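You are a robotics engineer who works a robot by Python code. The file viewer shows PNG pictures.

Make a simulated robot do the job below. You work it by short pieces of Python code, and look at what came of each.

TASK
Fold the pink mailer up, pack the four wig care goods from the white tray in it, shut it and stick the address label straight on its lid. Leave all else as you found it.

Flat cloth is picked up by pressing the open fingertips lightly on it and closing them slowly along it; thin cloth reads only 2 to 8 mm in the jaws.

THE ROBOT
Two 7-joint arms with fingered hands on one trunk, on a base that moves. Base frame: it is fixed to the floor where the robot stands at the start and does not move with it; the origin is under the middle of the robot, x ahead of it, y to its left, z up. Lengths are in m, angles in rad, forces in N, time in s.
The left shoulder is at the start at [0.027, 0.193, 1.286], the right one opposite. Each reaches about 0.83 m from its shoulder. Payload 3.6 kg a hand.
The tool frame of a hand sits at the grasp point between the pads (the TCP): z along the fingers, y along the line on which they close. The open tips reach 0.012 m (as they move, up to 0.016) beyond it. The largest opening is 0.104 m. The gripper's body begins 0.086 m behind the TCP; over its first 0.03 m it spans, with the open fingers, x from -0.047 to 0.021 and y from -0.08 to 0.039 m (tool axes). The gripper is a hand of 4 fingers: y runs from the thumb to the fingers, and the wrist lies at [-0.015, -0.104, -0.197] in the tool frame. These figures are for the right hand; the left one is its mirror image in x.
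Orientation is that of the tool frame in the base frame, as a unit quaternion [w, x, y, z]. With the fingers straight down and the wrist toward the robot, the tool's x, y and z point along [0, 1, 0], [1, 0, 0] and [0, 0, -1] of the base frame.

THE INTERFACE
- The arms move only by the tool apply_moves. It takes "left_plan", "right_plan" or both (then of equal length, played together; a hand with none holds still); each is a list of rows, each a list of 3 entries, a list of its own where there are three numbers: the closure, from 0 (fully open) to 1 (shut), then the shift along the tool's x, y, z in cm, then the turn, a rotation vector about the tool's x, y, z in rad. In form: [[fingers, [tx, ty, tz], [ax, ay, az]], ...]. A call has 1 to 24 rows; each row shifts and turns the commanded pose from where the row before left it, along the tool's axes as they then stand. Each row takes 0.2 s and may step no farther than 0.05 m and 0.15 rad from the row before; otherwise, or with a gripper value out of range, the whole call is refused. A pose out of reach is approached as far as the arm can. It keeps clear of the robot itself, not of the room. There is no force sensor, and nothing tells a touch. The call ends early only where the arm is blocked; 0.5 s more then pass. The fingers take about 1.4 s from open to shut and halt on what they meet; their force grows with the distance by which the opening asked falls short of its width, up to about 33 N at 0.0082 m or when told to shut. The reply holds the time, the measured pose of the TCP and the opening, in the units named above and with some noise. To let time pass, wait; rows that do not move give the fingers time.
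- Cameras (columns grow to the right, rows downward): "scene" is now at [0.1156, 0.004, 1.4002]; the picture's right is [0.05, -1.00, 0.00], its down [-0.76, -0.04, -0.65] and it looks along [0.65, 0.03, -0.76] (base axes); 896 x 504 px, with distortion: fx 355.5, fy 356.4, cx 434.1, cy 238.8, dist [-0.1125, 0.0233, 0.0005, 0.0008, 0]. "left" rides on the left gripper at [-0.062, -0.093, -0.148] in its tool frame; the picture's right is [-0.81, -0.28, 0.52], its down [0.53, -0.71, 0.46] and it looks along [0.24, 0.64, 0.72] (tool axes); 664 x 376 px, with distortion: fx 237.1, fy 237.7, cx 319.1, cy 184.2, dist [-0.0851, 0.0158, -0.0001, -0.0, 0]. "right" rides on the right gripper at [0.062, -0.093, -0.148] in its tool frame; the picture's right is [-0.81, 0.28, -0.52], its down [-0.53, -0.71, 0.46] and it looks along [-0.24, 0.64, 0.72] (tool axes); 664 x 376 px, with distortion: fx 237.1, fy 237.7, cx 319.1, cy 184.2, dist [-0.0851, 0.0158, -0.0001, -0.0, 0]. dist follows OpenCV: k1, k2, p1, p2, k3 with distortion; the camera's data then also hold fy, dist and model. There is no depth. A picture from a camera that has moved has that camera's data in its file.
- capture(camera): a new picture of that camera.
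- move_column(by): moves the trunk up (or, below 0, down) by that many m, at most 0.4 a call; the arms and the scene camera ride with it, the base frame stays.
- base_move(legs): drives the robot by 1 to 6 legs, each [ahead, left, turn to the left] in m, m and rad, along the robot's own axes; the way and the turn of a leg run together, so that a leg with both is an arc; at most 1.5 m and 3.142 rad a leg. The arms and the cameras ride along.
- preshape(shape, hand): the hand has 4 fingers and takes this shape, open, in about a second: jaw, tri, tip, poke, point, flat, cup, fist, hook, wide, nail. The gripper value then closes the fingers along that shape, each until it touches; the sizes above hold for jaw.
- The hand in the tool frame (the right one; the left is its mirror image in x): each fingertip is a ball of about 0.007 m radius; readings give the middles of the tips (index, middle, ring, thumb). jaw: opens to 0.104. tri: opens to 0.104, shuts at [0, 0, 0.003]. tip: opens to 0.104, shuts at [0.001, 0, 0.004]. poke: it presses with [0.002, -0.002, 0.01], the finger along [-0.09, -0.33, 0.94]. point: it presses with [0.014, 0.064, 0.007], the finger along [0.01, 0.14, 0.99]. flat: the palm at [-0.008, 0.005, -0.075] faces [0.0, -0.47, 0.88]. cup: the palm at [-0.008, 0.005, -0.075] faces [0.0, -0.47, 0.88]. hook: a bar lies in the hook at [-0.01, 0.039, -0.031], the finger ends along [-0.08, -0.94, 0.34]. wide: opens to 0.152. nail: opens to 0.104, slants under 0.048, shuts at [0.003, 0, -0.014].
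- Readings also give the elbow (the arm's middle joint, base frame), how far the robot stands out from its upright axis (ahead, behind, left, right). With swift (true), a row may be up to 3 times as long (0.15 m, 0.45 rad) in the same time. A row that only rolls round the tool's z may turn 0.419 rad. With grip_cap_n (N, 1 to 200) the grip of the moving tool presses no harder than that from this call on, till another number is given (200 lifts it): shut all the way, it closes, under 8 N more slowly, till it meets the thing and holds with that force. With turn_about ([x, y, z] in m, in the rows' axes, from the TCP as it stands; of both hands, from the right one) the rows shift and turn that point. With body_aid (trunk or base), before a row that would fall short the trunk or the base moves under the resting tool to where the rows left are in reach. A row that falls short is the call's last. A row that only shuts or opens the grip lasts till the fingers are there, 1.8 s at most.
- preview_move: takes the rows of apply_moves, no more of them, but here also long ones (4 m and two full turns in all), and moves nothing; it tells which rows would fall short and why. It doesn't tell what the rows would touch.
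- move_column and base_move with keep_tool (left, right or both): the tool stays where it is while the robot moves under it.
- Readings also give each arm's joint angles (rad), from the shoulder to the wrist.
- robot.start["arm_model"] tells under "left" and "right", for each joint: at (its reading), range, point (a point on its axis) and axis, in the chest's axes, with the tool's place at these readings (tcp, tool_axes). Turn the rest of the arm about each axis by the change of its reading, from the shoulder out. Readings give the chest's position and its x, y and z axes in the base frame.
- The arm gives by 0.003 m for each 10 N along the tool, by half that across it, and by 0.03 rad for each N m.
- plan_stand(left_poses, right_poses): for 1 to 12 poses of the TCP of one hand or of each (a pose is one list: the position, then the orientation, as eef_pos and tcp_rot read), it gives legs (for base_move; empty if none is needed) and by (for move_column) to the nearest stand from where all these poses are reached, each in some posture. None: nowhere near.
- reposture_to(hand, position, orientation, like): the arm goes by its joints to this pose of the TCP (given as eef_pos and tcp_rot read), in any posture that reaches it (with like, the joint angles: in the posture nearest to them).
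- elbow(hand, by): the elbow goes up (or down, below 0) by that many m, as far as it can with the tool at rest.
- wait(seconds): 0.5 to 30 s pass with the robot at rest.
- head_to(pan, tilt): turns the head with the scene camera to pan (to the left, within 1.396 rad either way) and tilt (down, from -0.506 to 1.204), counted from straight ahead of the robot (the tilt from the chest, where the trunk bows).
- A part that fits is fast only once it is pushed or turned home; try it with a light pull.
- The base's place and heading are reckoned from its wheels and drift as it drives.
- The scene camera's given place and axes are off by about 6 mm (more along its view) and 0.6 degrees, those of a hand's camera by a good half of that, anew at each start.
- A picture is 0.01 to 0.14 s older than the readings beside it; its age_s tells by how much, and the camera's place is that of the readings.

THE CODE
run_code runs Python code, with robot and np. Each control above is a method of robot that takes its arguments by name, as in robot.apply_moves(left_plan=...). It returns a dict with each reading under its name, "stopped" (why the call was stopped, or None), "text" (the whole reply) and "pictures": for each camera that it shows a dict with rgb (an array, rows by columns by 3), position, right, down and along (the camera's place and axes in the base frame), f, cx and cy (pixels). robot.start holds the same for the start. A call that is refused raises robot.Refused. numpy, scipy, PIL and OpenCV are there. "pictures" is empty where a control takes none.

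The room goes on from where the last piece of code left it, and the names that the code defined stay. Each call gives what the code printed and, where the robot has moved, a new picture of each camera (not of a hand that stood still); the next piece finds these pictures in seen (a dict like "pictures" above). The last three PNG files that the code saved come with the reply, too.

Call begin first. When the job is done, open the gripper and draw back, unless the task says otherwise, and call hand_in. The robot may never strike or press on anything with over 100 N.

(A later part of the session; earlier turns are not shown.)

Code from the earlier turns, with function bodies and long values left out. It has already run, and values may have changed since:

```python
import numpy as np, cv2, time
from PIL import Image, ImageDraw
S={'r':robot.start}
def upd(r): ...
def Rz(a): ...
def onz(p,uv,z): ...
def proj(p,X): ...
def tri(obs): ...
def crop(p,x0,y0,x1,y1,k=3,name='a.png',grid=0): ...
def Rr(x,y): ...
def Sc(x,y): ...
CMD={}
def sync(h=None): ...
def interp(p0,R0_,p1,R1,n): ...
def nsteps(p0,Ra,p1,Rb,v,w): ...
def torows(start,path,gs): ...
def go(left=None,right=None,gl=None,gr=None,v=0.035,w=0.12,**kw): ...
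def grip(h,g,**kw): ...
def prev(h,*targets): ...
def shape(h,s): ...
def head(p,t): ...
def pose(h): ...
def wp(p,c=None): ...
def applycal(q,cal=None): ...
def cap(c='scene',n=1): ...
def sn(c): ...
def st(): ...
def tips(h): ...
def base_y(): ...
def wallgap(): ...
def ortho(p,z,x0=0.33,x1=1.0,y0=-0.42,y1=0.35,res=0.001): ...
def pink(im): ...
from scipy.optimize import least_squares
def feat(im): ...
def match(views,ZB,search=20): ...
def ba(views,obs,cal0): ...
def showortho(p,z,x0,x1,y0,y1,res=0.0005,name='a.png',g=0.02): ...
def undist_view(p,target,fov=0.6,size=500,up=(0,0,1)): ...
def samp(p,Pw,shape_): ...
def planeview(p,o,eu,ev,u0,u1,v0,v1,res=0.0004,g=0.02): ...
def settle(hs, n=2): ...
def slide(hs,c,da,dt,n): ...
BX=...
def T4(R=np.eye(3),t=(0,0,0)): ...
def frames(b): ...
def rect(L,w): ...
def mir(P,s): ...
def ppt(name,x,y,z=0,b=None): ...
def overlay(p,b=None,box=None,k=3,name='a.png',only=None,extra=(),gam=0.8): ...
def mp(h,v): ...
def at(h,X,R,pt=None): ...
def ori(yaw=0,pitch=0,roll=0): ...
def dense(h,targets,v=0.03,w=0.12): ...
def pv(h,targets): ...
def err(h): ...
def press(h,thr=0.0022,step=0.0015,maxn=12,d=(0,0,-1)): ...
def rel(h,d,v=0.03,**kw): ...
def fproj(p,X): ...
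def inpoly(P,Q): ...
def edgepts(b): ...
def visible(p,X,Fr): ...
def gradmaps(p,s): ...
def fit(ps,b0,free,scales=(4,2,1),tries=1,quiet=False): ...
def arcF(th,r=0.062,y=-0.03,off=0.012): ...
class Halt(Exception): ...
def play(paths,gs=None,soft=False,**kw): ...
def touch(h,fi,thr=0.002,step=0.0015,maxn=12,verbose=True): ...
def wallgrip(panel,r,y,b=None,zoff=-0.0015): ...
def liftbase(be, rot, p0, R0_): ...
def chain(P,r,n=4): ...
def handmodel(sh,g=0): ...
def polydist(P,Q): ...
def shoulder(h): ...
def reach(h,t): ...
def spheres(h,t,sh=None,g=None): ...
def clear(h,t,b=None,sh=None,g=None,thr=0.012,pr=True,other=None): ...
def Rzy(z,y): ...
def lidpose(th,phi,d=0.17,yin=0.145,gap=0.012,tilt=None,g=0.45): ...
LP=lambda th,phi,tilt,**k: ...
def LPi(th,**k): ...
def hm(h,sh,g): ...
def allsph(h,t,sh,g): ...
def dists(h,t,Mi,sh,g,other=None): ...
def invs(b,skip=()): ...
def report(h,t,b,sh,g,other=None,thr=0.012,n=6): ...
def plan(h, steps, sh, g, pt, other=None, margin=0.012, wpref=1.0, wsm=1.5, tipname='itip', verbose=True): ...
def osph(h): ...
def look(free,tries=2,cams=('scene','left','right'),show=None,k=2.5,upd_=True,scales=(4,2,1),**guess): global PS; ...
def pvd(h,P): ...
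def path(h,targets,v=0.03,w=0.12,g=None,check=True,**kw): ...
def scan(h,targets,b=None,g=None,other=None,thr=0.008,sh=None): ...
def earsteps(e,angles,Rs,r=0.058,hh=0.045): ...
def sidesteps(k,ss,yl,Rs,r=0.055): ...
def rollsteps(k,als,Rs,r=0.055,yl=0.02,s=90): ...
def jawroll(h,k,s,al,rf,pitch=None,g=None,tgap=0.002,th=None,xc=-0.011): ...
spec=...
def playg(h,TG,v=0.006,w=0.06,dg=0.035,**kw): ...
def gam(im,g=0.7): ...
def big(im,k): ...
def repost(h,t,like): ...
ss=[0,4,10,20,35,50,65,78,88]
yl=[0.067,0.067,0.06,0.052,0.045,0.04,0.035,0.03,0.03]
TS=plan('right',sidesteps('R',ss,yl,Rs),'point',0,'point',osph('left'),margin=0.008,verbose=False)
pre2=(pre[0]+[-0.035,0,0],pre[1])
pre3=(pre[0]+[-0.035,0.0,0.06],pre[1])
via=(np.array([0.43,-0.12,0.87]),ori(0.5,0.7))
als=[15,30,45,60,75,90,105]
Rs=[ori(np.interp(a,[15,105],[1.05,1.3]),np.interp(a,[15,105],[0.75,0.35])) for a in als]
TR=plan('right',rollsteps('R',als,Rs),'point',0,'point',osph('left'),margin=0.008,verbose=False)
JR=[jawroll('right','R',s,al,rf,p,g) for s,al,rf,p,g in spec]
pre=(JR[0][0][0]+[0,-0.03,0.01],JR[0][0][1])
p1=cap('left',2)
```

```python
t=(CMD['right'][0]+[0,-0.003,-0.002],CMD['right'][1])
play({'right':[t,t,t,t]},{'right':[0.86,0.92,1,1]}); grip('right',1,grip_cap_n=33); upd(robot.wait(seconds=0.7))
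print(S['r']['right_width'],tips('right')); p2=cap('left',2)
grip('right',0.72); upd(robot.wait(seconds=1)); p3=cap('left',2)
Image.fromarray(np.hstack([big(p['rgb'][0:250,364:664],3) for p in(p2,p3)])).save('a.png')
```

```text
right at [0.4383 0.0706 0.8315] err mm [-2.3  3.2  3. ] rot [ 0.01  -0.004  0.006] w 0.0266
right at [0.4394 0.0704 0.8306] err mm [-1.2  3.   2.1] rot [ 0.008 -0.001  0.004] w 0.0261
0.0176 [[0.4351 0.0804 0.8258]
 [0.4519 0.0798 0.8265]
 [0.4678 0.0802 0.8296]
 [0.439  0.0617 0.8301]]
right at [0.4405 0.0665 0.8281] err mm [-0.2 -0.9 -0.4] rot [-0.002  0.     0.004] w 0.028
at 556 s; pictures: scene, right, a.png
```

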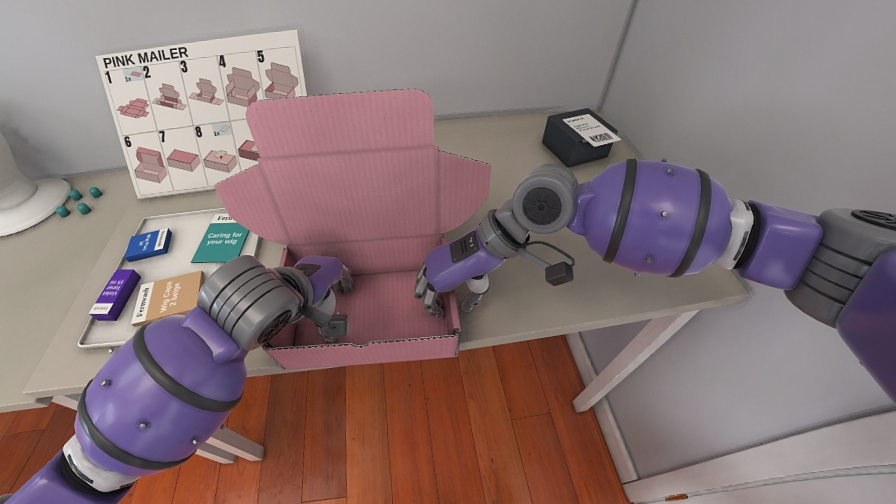

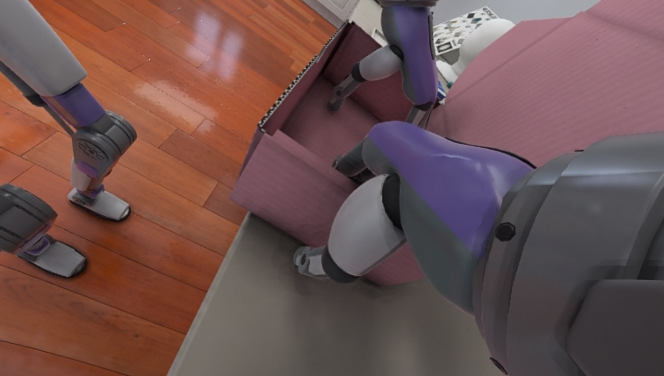

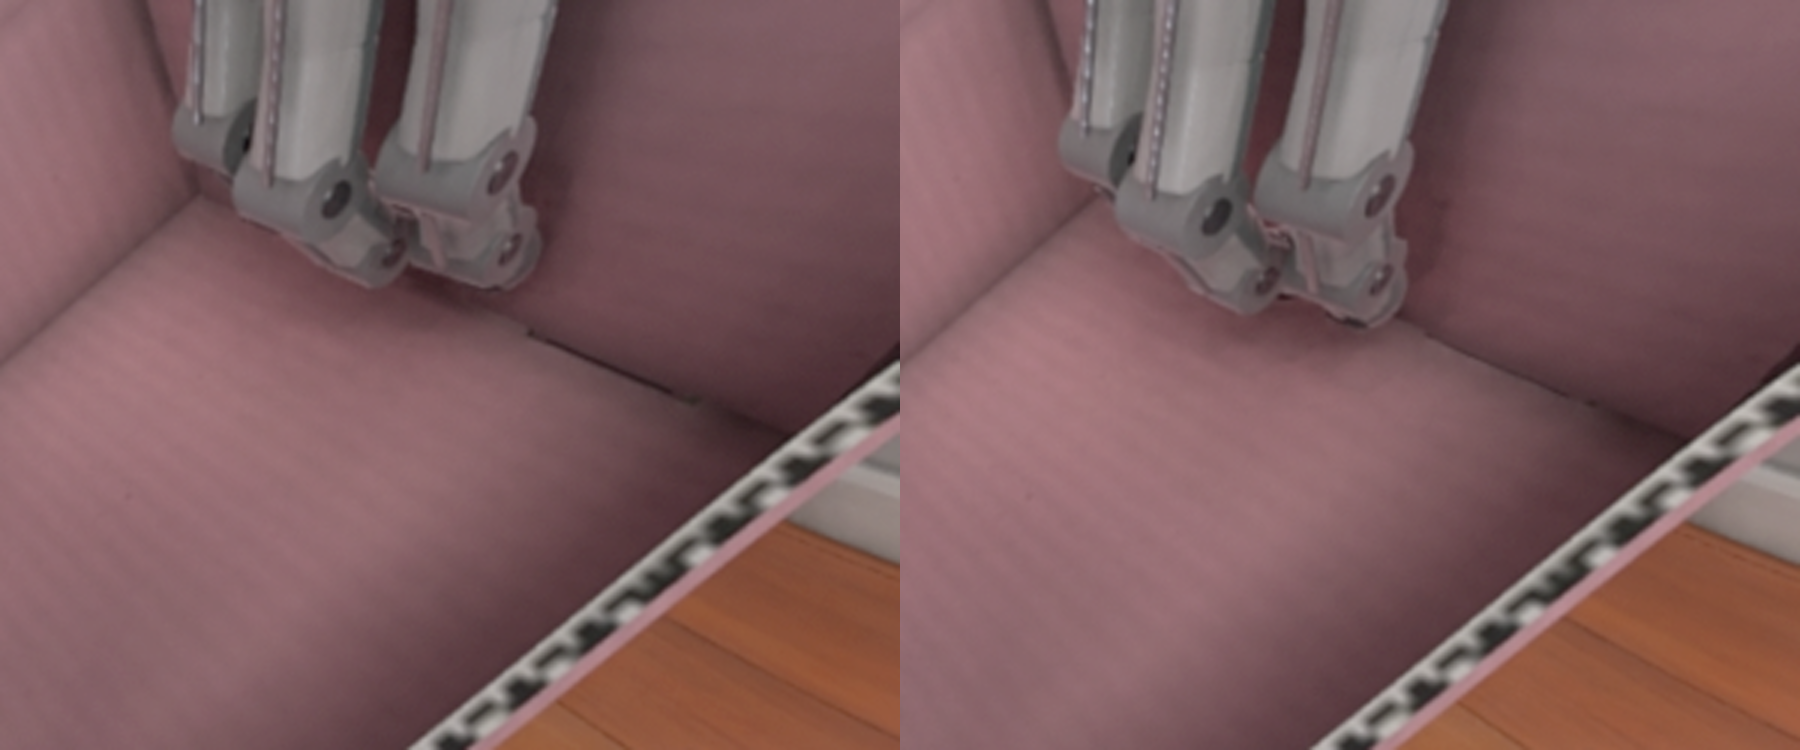

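```python
BX.update(sR=90,rR=90,iR=90,eFR=90,eBR=90)
path('left',[(CMD['left'][0]+[0,0,0.10],CMD['left'][1]),(np.array([0.45,0.42,0.95]),ori(-0.2,0.05))])
rel('right',[0,0.002,0.012],quiet=True)
grip('right',1,grip_cap_n=15)
slide(['right'],(BX['x'],BX['y']),0.14,(0.03,-0.05),10)
look(['x','y','a'],x=0.488,y=0.14,a=0,tries=4,show=0)
```

```text
left at [0.4501 0.4214 0.9503] err mm [0.1 1.4 0.3] rot [ 0.004 -0.004 -0.   ] w 0.072
right at [0.4406 0.0701 0.8392] err mm [-0.1  0.7 -1.3] rot [-0.004  0.001  0.006] w 0.0073
right at [0.4872 0.0184 0.8388] err mm [-0.5  0.3 -1.7] rot [0.002 0.002 0.004] w 0.006
fit {'x': 0.4985, 'y': 0.1395, 'a': 0.0027} score 73.95
a.png box (224, 41, 538, 369) k 2.5
at 563 s; pictures: scene, right, left, a.png
```

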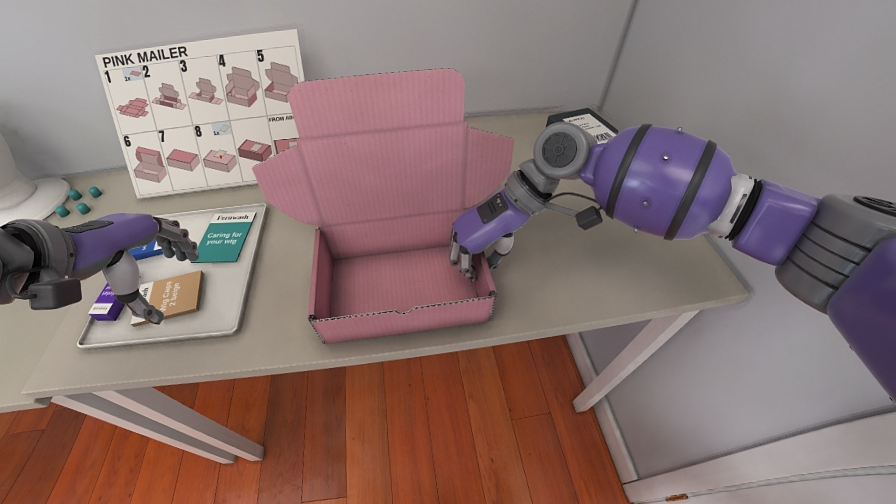

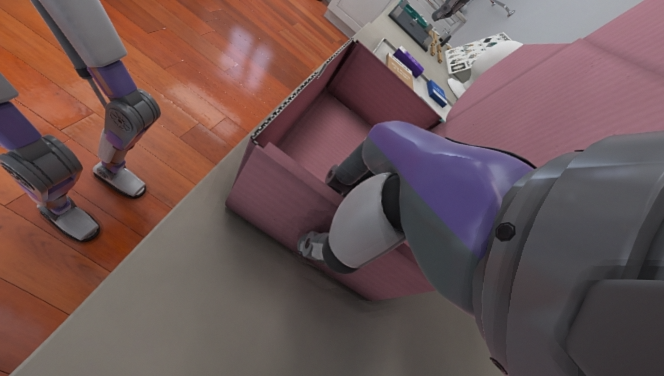

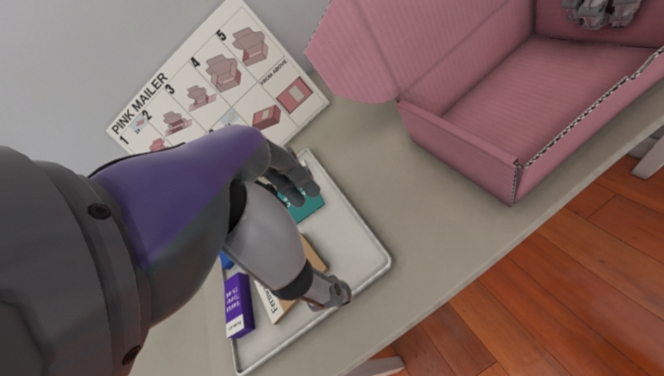

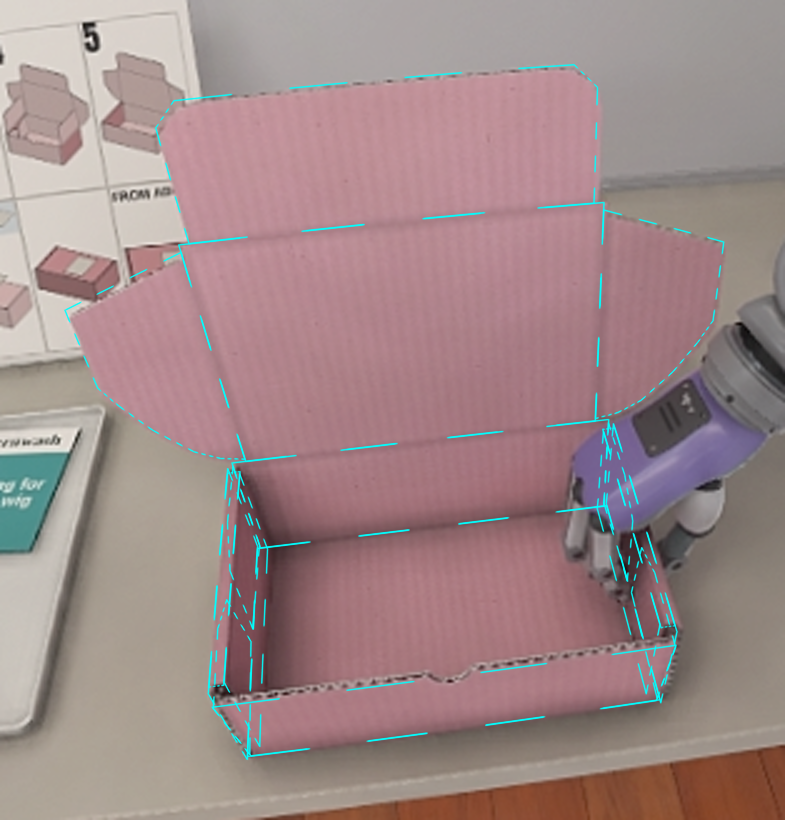

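```python
grip('right',0.55,grip_cap_n=200); rel('right',[-0.005,0,0.065],v=0.02)
T=[(np.array([0.47,-0.08,0.94]),ori(1.0,0.6)),(np.array([0.50,-0.13,0.93]),ori(0.1,0.95)),(np.array([0.50,-0.16,0.95]),ori(-0.1,0.6)),(np.array([0.50,-0.16,0.95]),ori(0.0,0.2))]
scan('right',T)
for t in T: path('right',[t],chunk=4,quiet=True); print(S['r']['right_joint angles'],wallgap())
GV=[]
for t in [([0.52,0.60,0.96],ori(0.5,-0.1)),([0.60,0.64,0.94],ori(0.3,-0.15))]:
    path('left',[(np.array(t[0]),t[1])],g=0); GV.append(cap('left',3))
GV.append(head(0.55,0.75))
Image.fromarray(np.hstack([big(p['rgb'][40:376,300:664],2.5) for p in GV[:2]])).save('a.png')
```

```text
right at [0.4884 0.0175 0.8404] err mm [ 0.7 -0.6 -0.1] rot [0.    0.002 0.002] w 0.0465
right at [0.4824 0.017  0.9038] err mm [-0.2 -1.1 -1.7] rot [0.    0.    0.002] w 0.0465
scan right n 29 reach 0.29..0.44 {}
wallgap 0.038
[0.988, 1.384, -0.883, 1.897, -0.454, 0.503, 1.592] 0.03754707591513878
[0.103, 0.508, 0.105, 2.164, 0.044, -0.208, 0.466] 0.18245088789721214
[0.295, 0.616, 0.106, 2.335, 0.159, -0.953, 0.524] 0.15054707591513877
[0.628, 0.829, -0.012, 2.21, 0.618, -1.367, 0.466] 0.09954707591513884
left at [0.5203 0.602  0.9599] err mm [ 0.3  2.  -0.1] rot [ 0.004 -0.004 -0.002] w 0.0968
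left at [0.5983 0.6413 0.9412] err mm [-1.7  1.3  1.2] rot [ 0.002 -0.004 -0.001] w 0.0968
at 584 s; pictures: scene, right, left, a.png
```

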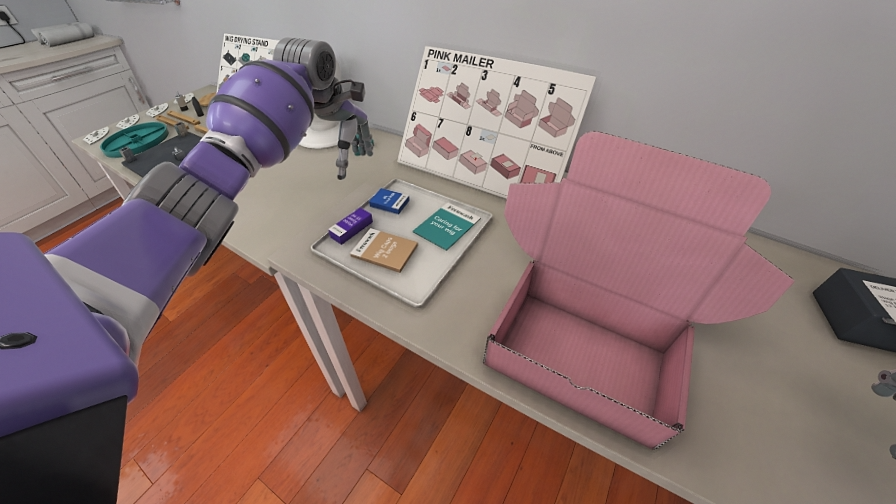

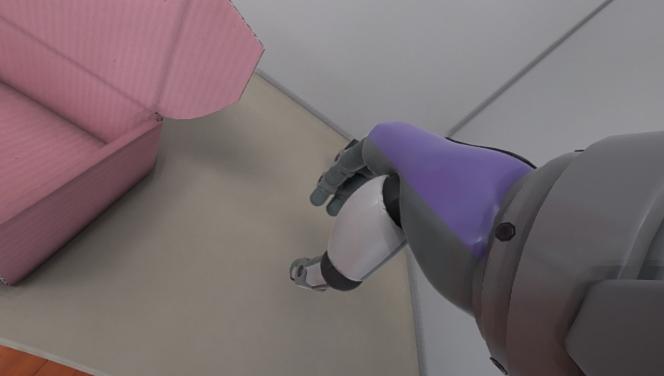

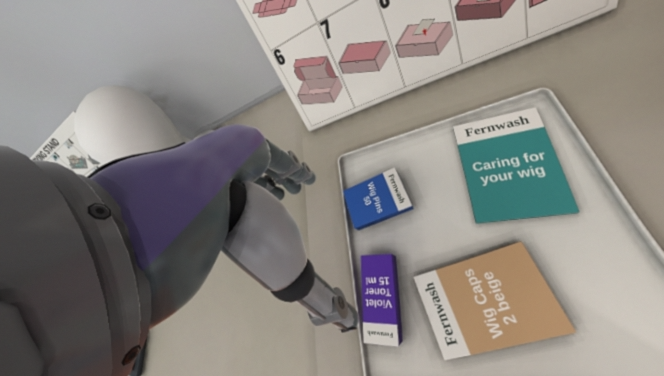

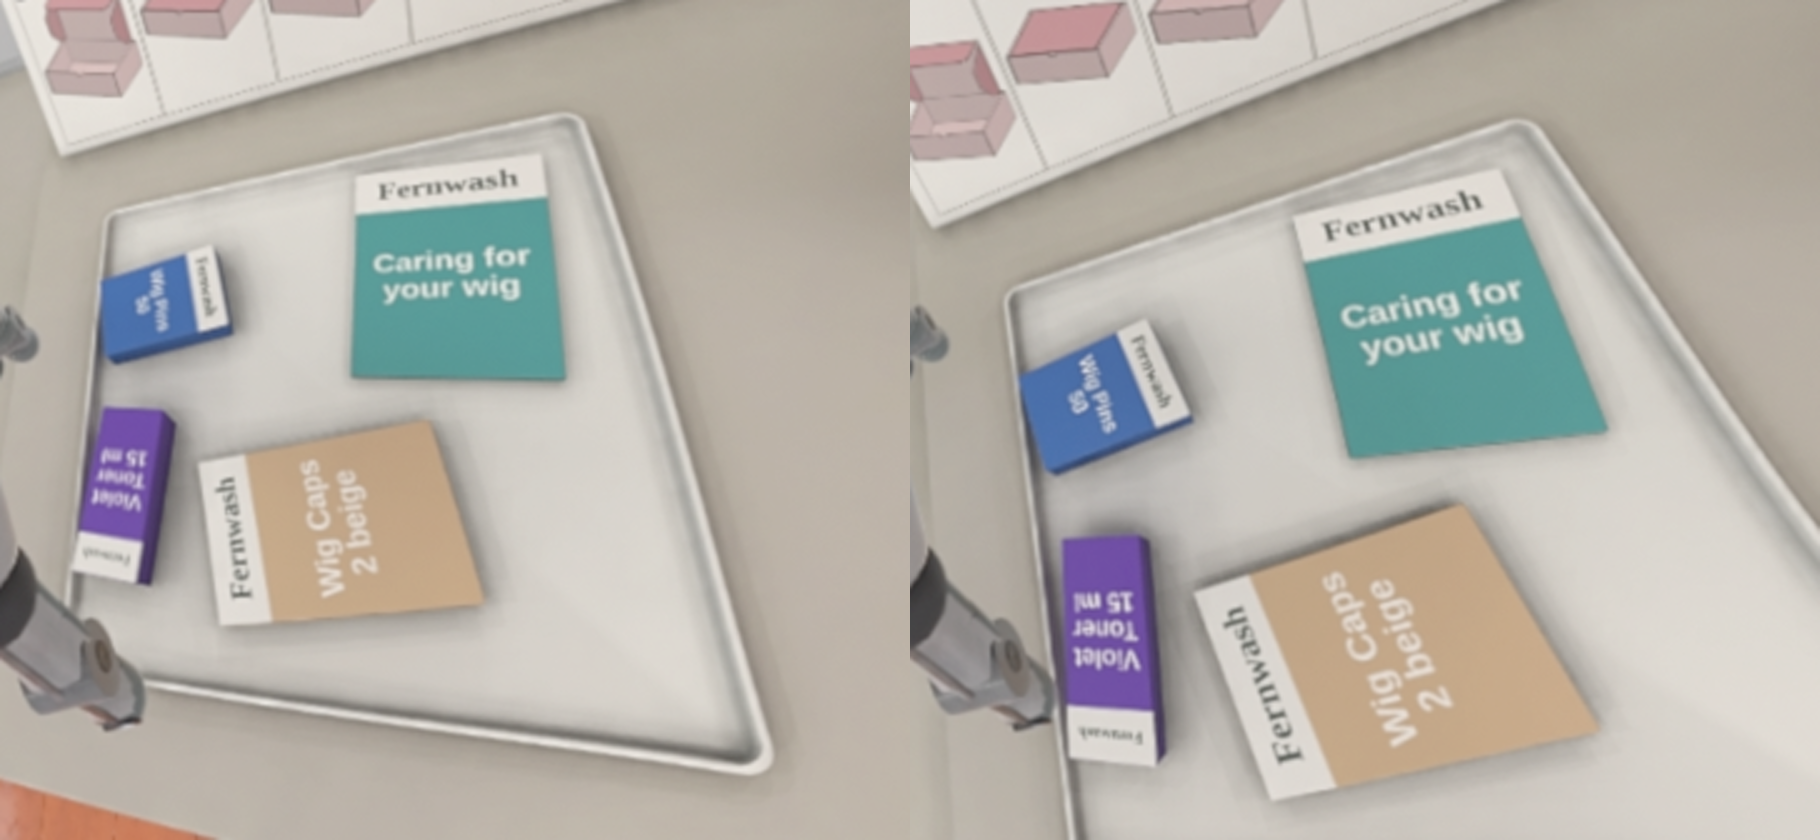

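```python
def g0(x,y): return (300+x/2.5-.5,40+y/2.5-.5)
def g1(x,y): return (300+(x-910)/2.5-.5,40+y/2.5-.5)
C={'book':([(356,177),(541,154),(565,378),(351,375)],[(1293,217),(1500,168),(1607,429),(1350,456)]),
'caps':([(198,463),(429,421),(484,602),(220,625)],[(1193,592),(1462,503),(1599,733),(1273,800)]),
'pins':([(101,280),(212,246),(231,324),(109,354)],[(1019,375),(1145,320),(1190,414),(1052,468)]),
'toner':([(104,407),(161,410),(137,582),(73,570)],[(1062,538),(1143,536),(1158,765),(1069,757)])}
GD={}
for k,(a,b_) in C.items():
    X=np.array([tri([(GV[0],g0(*u)),(GV[1],g1(*v))])[0] for u,v in zip(a,b_)]); GD[k]=X
    print(k,X.mean(0),'sides',np.linalg.norm(X-np.roll(X,-1,0),axis=1).round(4),'z',X[:,2])
im=crop(GV[2],300,170,500,315,7,'a.png',20)
d=ImageDraw.Draw(im)
for X in GD.values():
    for u in proj(GV[2],X): x,y=(u-[300,170]+.5)*7; d.ellipse([x-4,y-4,x+4,y+4],outline=(255,0,0))
im.save('a.png')
```

```text
book [0.6656 0.4686 0.803 ] sides [0.09   0.1246 0.0894 0.1245] z [0.8024 0.8035 0.8035 0.8026]
caps [0.5331 0.5366 0.8111] sides [0.1103 0.0803 0.1078 0.0794] z [0.8112 0.8068 0.8129 0.8135]
pins [0.6632 0.6199 0.8146] sides [0.0727 0.0547 0.0714 0.0577] z [0.8155 0.8122 0.8104 0.8205]
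toner [0.547  0.6346 0.8266] sides [0.0394 0.0871 0.0367 0.09  ] z [0.8237 0.8322 0.8259 0.8247]
at 584 s; pictures: a.png
```

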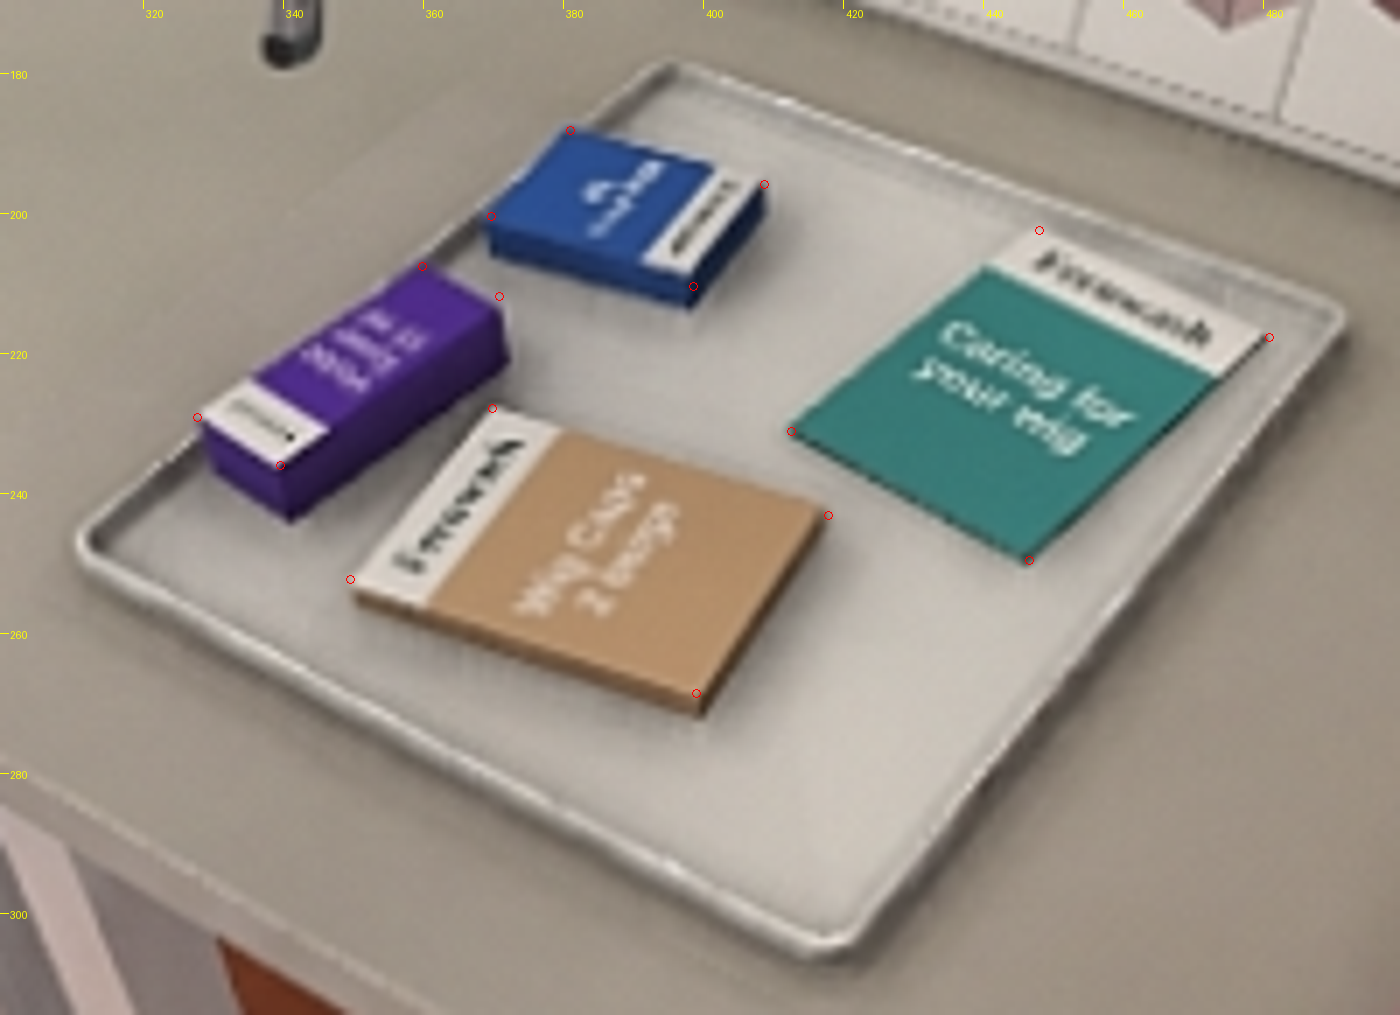

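```python
def g2(x,y): return (300+x/7-.5,170+y/7-.5)
C3={'book':[(1035,226),(1270,336),(1027,560),(790,430)],'caps':[(492,405),(826,512),(700,698),(350,590)],'pins':[(572,127),(764,178),(690,280),(483,221)],'toner':[(424,262),(503,307),(284,470),(197,424)]}
OBJ={}
for k,(a,b_) in C.items():
    def cor(x): return np.array([[x[0],x[1],x[2]]+Rz(x[3])@[sx*x[4]/2,sy*x[5]/2,0] for sx,sy in((1,1),(1,-1),(-1,-1),(-1,1))])
    def res(x):
        X=cor(x); return np.r_[(proj(GV[0],X)-[g0(*u) for u in a]).ravel(),(proj(GV[1],X)-[g1(*u) for u in b_]).ravel(),(proj(GV[2],X)-[g2(*u) for u in C3[k]]).ravel()]
    s=least_squares(res,np.r_[GD[k].mean(0),0,0.08,0.08]); OBJ[k]=s.x; print(k,s.x,'rms',np.sqrt(np.mean(s.fun**2)).round(2))
for nm,u,v,w in [('rimBR',(568,116),(1522,123),(1338,312)),('rimBL',(110,216),(1011,293),(668,66))]:
    print(nm,*tri([(GV[0],g0(*u)),(GV[1],g1(*v)),(GV[2],g2(*w))]))
print(onz(GV[2],[g2(828,946),g2(84,538)],0.812))
print('toner bottom',tri([(GV[0],g0(151,583)),(GV[1],g1(1165,760)),(GV[2],g2(291,523))]))
print('pins bottom',tri([(GV[0],g0(233,335)),(GV[1],g1(1193,422)),(GV[2],g2(690,310))]))
```

```text
book [ 0.6652  0.4687  0.8037 -0.1183  0.1242  0.0896] rms 0.3
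caps [0.5328 0.5369 0.8105 0.1536 0.0798 0.1092] rms 0.59
pins [0.6624 0.6201 0.8158 0.1553 0.055  0.0727] rms 0.66
toner [ 0.5472  0.635   0.825  -0.1142  0.0892  0.0361] rms 0.57
rimBR [0.7385 0.4015 0.8083] [array([0.1, 0.3]), array([-0.1, -0.4]), array([-0.1, -0. ])]
rimBL [0.7409 0.6618 0.8089] [array([-0.2,  0.1]), array([0.1, 0.1]), array([ 0.2, -0.1])]
[[0.4526 0.403  0.812 ]
 [0.4587 0.6626 0.812 ]]
toner bottom (array([0.5007, 0.623 , 0.8039]), [array([-0.7,  1.9]), array([ 0.9, -2.4]), array([-0.1, -0.3])])
pins bottom (array([0.6405, 0.5804, 0.8022]), [array([-0.4,  0.2]), array([ 0.4, -0.3]), array([0., 0.])])
at 584 s; pictures: none, as the robot has not moved
```

```python
head(0.3,0.85)
o=OBJ['caps']; Rg=ori(o[3],0); X=np.array([o[0],o[1],0])+Rg@[-0.005,0,0]
path('left',[(X+[0,0,0.90],Rg)],g=0); grip('left',0,quiet=True); settle(['left'],3)
path('left',[(X+[0,0,0.826],Rg)],v=0.02); print(S['r']['left_fingertips'],S['r']['left_width'])
p=cap('left',2); im=crop(p,240,120,480,376,3,'a.png')
```

```text
left at [0.532  0.5339 0.9007] err mm [-1.6  1.9  0.7] rot [ 0.005 -0.006  0.004] w 0.0968
left at [0.5334 0.5321 0.8269] err mm [-0.2  0.2  0.9] rot [ 0.002 -0.006  0.002] w 0.0968
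[[-0.0068, 0.0581, 0.003], [0.0101, 0.0597, 0.0038], [0.0283, 0.0598, -0.0003], [0.0003, -0.0603, 0.0012]] 0.0968
at 597 s; pictures: scene, left, a.png
```

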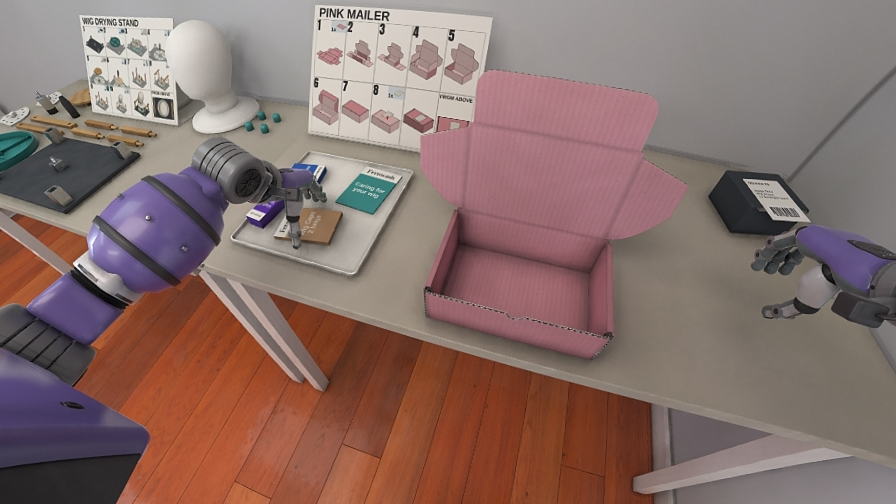

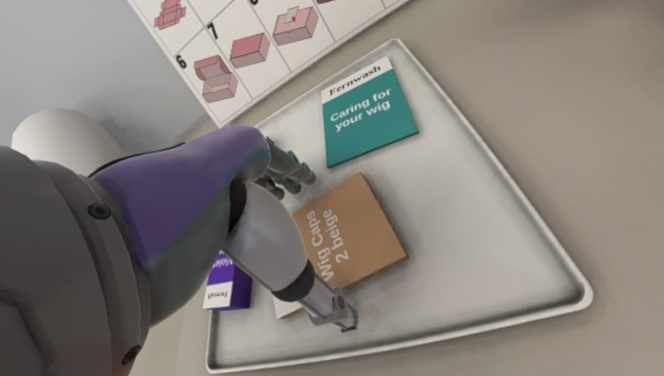

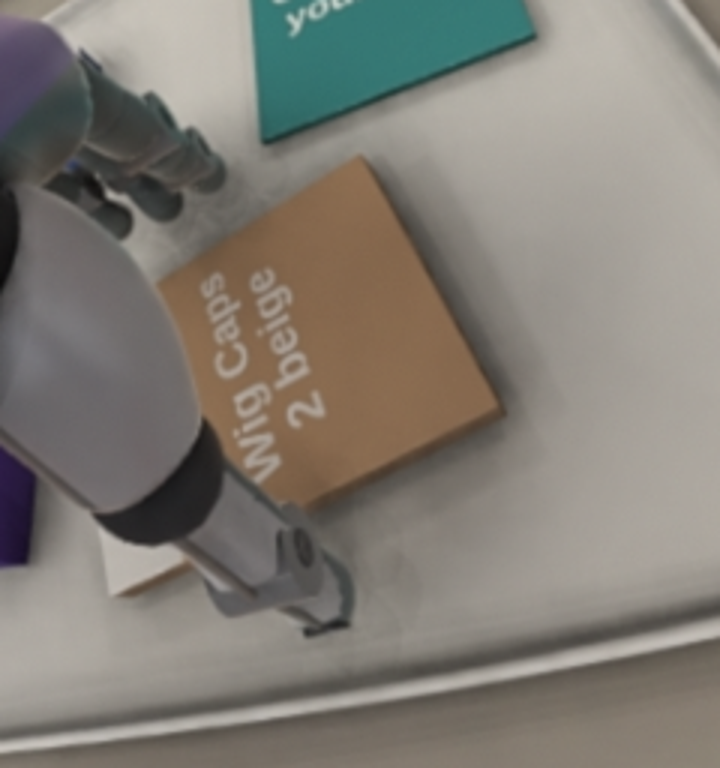

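```python
touch('left',1,thr=0.0018,step=0.0015,maxn=10)
zf=tips('left')[1,2]; print('floor tip z',zf, pose('left')[0])
rel('left',[0,0,0.002],quiet=True)
grip('left',1,grip_cap_n=12); print(S['r']['left_fingertips'])
rel('left',[0,0,0.04],v=0.01); print(S['r']['left_fingertips'])
```

```text
left touch [(0.8218, -0.2), (0.8201, -0.4), (0.8184, -0.6), (0.8168, -0.7), (0.8153, -0.7), (0.8136, -0.9), (0.8115, -1.5), (0.8111, -0.4), (0.8126, 2.6)] cmd [0.5335 0.5319 0.8125]
floor tip z 0.8125786154132487 [0.5333 0.5327 0.8148]
left at [0.5339 0.5314 0.8157] err mm [ 0.3 -0.6  1.2] rot [ 0.003 -0.    -0.006] w 0.0809
[[-0.0061, 0.0569, 0.004], [0.0114, 0.0458, 0.0038], [0.0273, 0.0461, 0.0003], [0.0004, -0.0467, 0.0027]]
left at [0.5322 0.5312 0.8543] err mm [-1.4 -0.7 -0.2] rot [ 0.003  0.003 -0.006] w 0.0772
[[-0.0058, 0.0484, 0.0065], [0.0114, 0.0472, 0.0036], [0.0266, 0.0457, 0.0001], [-0.0016, -0.0422, 0.0034]]
at 609 s; pictures: scene, left
```

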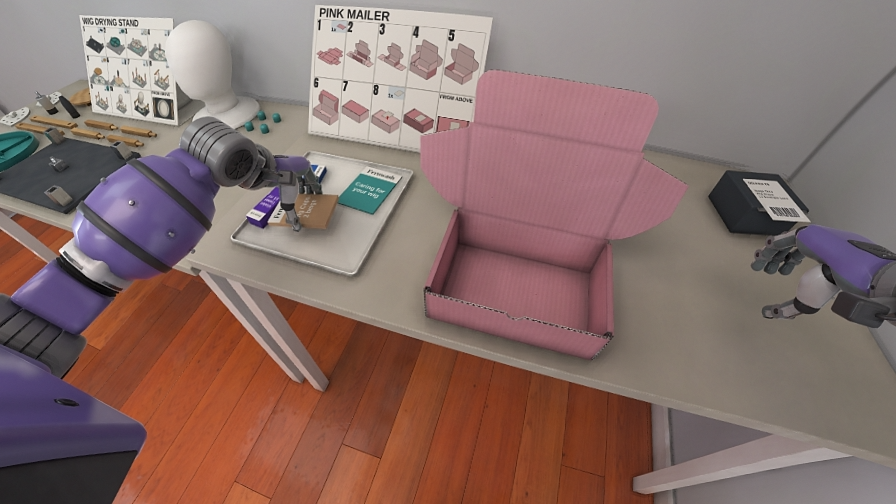

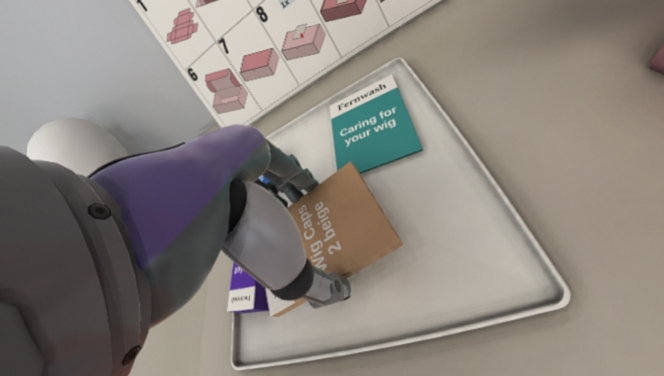

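```python
look(['x','y','a','B','F'],cams=('scene','right'),tries=1,scales=(2,1))
Rb=ori(BX['a']-np.pi/2,0); Xb=ppt('base',0.0,0.042)
T=[(np.array([0.52,0.50,0.93]),ori(0,0)),(np.array([0.48,0.36,0.93]),ori(-0.8,0)),(Xb+[0,0,0.125],Rb)]
scan('left',T+[(Xb+[0,0,0.016],Rb)],g=0.2)
path('left',T,v=0.025,w=0.1); settle(['left'],2); print(S['r']['left_fingertips'])
path('left',[(Xb+[0,0,0.035],Rb)],v=0.015)
```

```text
fit {'x': 0.5019, 'y': 0.1368, 'a': -0.0026, 'B': 86.9, 'F': 83.7} score 48.21
scan left n 37 reach 0.37..0.48 {'table': (6, 'itip', 36), 'base': (4, 'itip', 36)}
left at [0.5019 0.1779 0.9269] err mm [-0.1 -0.9  0.9] rot [ 0.005  0.007 -0.002] w 0.0793
[[-0.0066, 0.0494, 0.0062], [0.0116, 0.0472, 0.0036], [0.028, 0.0462, -0.0002], [-0.0008, -0.0423, 0.0031]]
left at [0.5021 0.179  0.8329] err mm [ 0.1  0.2 -3.1] rot [ 0.004 -0.003  0.   ] w 0.0787
at 616 s; pictures: scene, left
```

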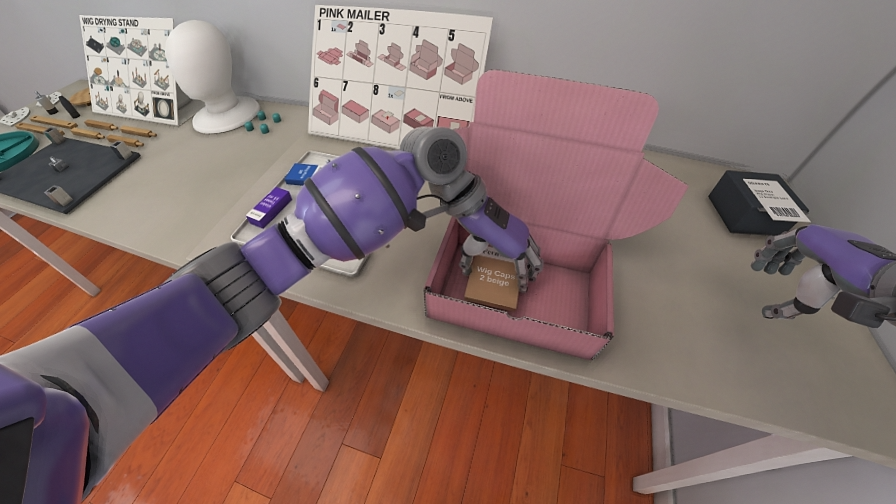

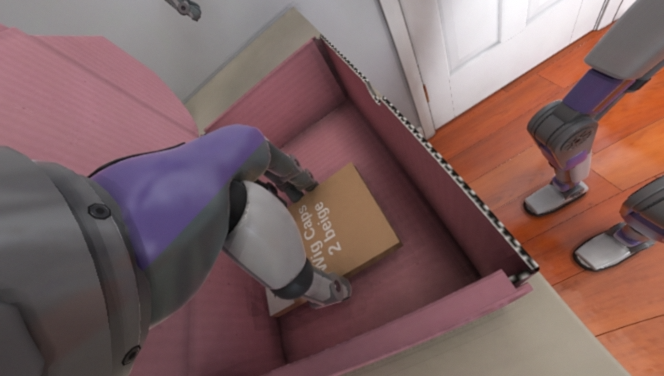

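```python
path('left',[(Xb+[0,0,0.018],Rb)],v=0.006); print(tips('left')[:,2])
grip('left',0.05); rel('left',[0,0,0.10],v=0.02)
o=OBJ['toner']; Rg=ori(o[3],0); X=np.array([o[0],o[1],0])+Rg@[-0.006,0,0]
T=[(np.array([0.48,0.36,0.93]),ori(-0.8,0)),(X+[0,0,0.90],Rg)]
path('left',T,g=0); settle(['left'],3)
path('left',[(X+[0,0,0.845],Rg)],v=0.02); print(S['r']['left_fingertips'],S['r']['left_width'])
p=cap('left',2); im=crop(p,200,120,440,376,3,'a.png')
```

```text
left at [0.5022 0.1775 0.8178] err mm [ 0.2 -1.3 -1.2] rot [ 0.005 -0.005  0.   ] w 0.0786
[0.8113 0.8136 0.818  0.815 ]
left at [0.5022 0.178  0.8176] err mm [ 0.2 -0.8 -1.4] rot [ 0.006 -0.003  0.   ] w 0.0939
left at [0.4993 0.1789 0.9158] err mm [-2.8  0.1 -3.2] rot [ 0.005 -0.005  0.   ] w 0.0954
left at [0.5462 0.6302 0.8974] err mm [-0.4  1.1 -2.6] rot [ 0.001 -0.002 -0.007] w 0.1021
left at [0.5476 0.6285 0.846 ] err mm [ 1.  -0.6  1. ] rot [-0.008 -0.003  0.006] w 0.1021
[[-0.006, 0.0581, 0.0033], [0.0103, 0.0587, 0.0038], [0.0273, 0.0601, -0.0004], [-0.0003, -0.0598, 0.0018]] 0.1021
at 627 s; pictures: scene, left, a.png
```

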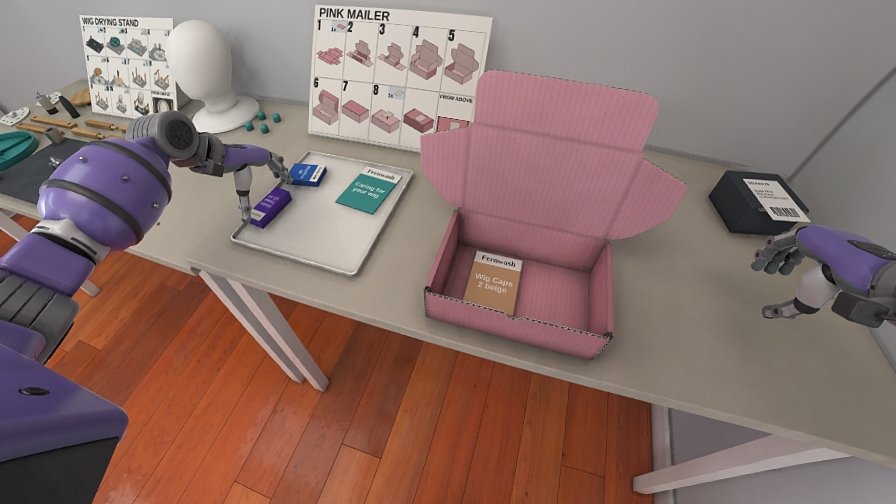

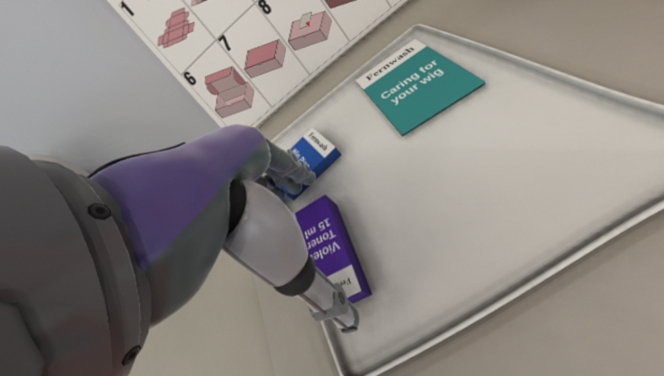

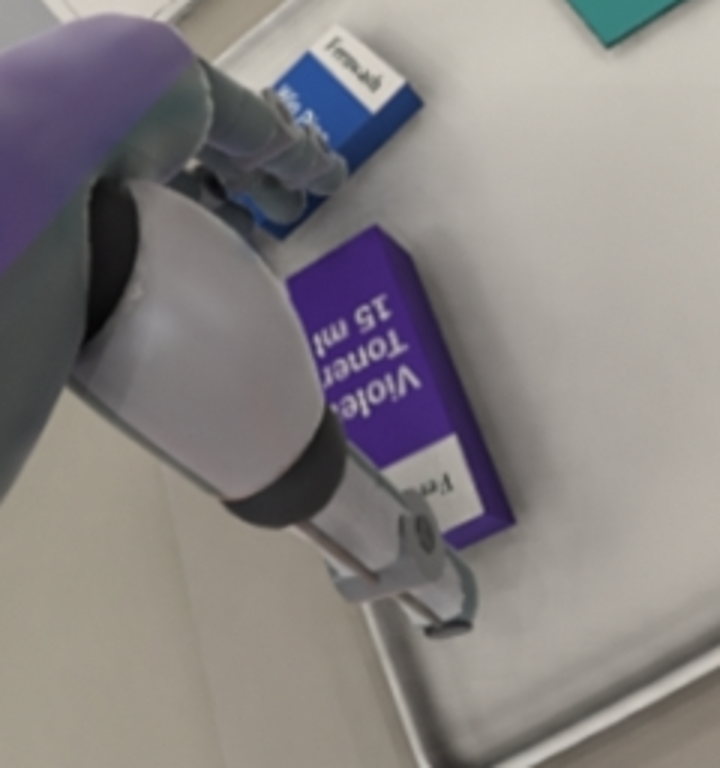

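```python
E=onz(p,[(200+378/3-.5,120+227/3-.5),(200+484/3-.5,120+513/3-.5)],0.825); pp,R=pose('left'); L_=(E-pp)@R; print(L_)
dy=L_[:,1].mean(); 
X2=np.r_[(CMD['left'][0]+R[:,1]*dy)[:2],0]
assert abs(dy)<0.006
path('left',[(X2+[0,0,0.821],Rg)],v=0.008); print(tips('left'))
grip('left',1,grip_cap_n=12); print(S['r']['left_fingertips'])
rel('left',[0,0,0.04],v=0.01); print(S['r']['left_fingertips'])
```

```text
[[-0.0115  0.0419  0.0212]
 [-0.0106 -0.0466  0.0209]]
left at [0.5461 0.6276 0.8224] err mm [ 1.9 -1.8  1.4] rot [-0.007 -0.     0.006] w 0.1021
[[0.6032 0.6153 0.8192]
 [0.6056 0.6314 0.8186]
 [0.6088 0.6482 0.8227]
 [0.4867 0.6337 0.8206]]
left at [0.5461 0.6277 0.8227] err mm [ 1.8 -1.6  1.7] rot [-0.004 -0.001  0.003] w 0.085
[[-0.0066, 0.049, 0.0041], [0.0099, 0.0496, 0.004], [0.027, 0.048, 0.0], [-0.0002, -0.0512, 0.004]]
left at [0.5426 0.6287 0.8618] err mm [-1.6 -0.7  0.8] rot [-0.005 -0.003  0.003] w 0.0832
[[-0.0066, 0.049, 0.0041], [0.0099, 0.0496, 0.004], [0.0276, 0.0446, -0.0004], [-0.0003, -0.0499, 0.0026]]
at 630 s; pictures: scene, left
```

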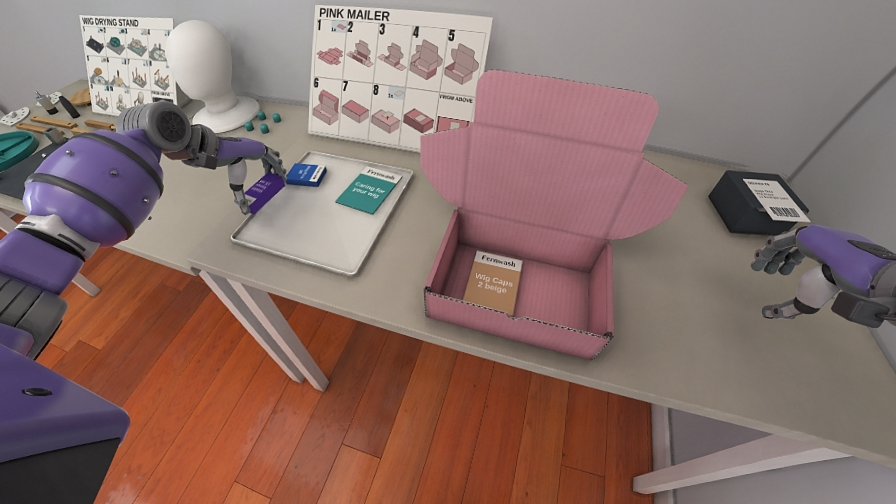

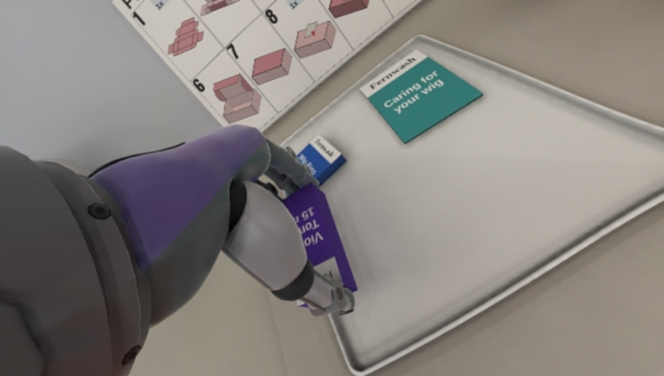

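```python
Rb=ori(BX['a'],0); Xb=ppt('base',0.0,-0.078)
T=[(np.array([0.52,0.56,0.93]),ori(-0.1,0)),(np.array([0.49,0.36,0.94]),ori(-0.1,0)),(Xb+[0,0,0.125],Rb)]
scan('left',T+[(Xb+[0,0,0.02],Rb)],g=0.08,thr=0.015,other=osph('right'))
path('left',T,v=0.025,w=0.1); settle(['left'],2); print(S['r']['left_fingertips'])
path('left',[(Xb+[0,0,0.045],Rb)],v=0.015)
```

```text
scan left n 49 reach 0.33..0.50 {'lid': (14, 'm', 45), 'B': (11, 'mtip', 48), 'table': (10, 'itip', 48), 'base': (8, 'itip', 48)}
left at [0.5058 0.0581 0.9284] err mm [ 4.1 -0.7  2.4] rot [-0.006  0.001  0.007] w 0.0829
[[-0.0066, 0.049, 0.0041], [0.0115, 0.0495, 0.0041], [0.0279, 0.0441, 0.0003], [0.0013, -0.0503, 0.0029]]
left at [0.4996 0.0578 0.8451] err mm [-2.1 -1.1 -0.9] rot [0.002 0.001 0.004] w 0.0834
at 639 s; pictures: scene, left
```

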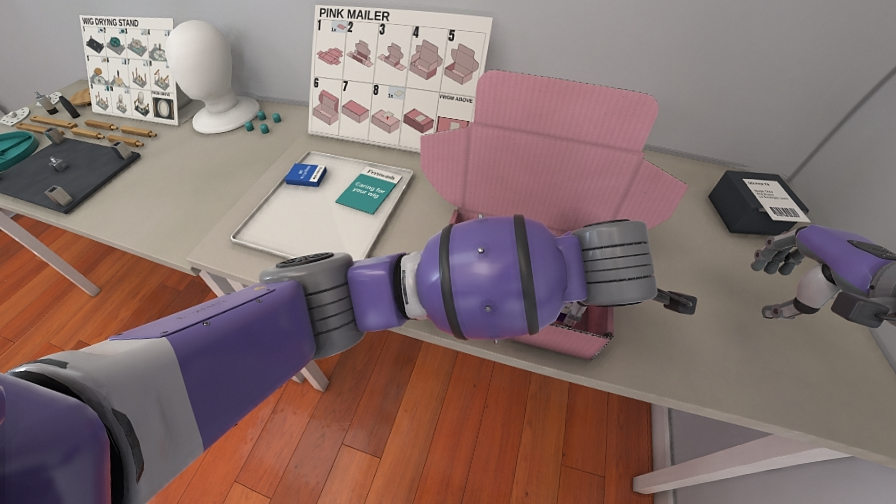

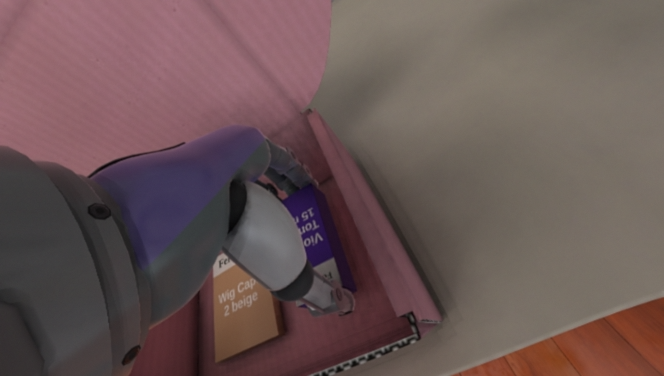

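```python
path('left',[(Xb+[0,0,0.0215],Rb)],v=0.006); print(tips('left')[:,2])
grip('left',0.05); rel('left',[0,0,0.105],v=0.02)
T=[(np.array([0.49,0.36,0.94]),ori(-0.1,0)),(np.array([0.56,0.52,0.92]),ori(0,0))]
path('left',T,g=0)
r=upd(robot.move_column(by=-0.08,keep_tool='both')); sync(); st(); print(shoulder('left'),r['trunk travel left (down, up)'])
o=OBJ['book']
for yaw in (o[3]+np.pi/2,o[3]-np.pi/2):
    t=(np.array([o[0],o[1],0.814]),ori(yaw,0)); print(reach('left',t))
o=OBJ['pins']; print(reach('left',(np.array([o[0],o[1],0.817]),ori(o[3],0))))
```

```text
left at [0.5    0.0584 0.8231] err mm [-1.7 -0.4  0.6] rot [0.    0.003 0.004] w 0.0834
[0.8182 0.8189 0.8227 0.8198]
left at [0.5    0.0583 0.823 ] err mm [-1.7 -0.5  0.5] rot [0.002 0.001 0.004] w 0.0978
left at [0.5004 0.0606 0.9275] err mm [-1.3  1.7  0. ] rot [0.    0.003 0.004] w 0.0975
left at [0.5603 0.5198 0.9224] err mm [ 0.3 -0.2  2.4] rot [ 0.     0.003 -0.003] w 0.099
left [0.5601 0.5201 0.9227] y [ 1. -0. -0.] z [-0.  0. -1.] w 0.099 jaw q [1.426, 1.248, -0.668, 1.768, 1.148, -1.234, 0.415] elb [0.187 0.62  1.054]
right [ 0.4987 -0.1613  0.9503] y [0.98 0.   0.2 ] z [ 0.2  -0.   -0.98] w 0.0463 jaw q [0.913, 0.906, 0.026, 2.285, 0.784, -1.578, 0.522] elb [ 0.174 -0.301  0.938]
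t 649.0 stopped None out [0.632, 0.276, 0.553, 0.517]
[0.0821 0.3306 1.1098] [-0.34, 0.196]
0.5658612390800939
0.663061943353065
0.5639916117578387
at 649 s; pictures: scene, left
```

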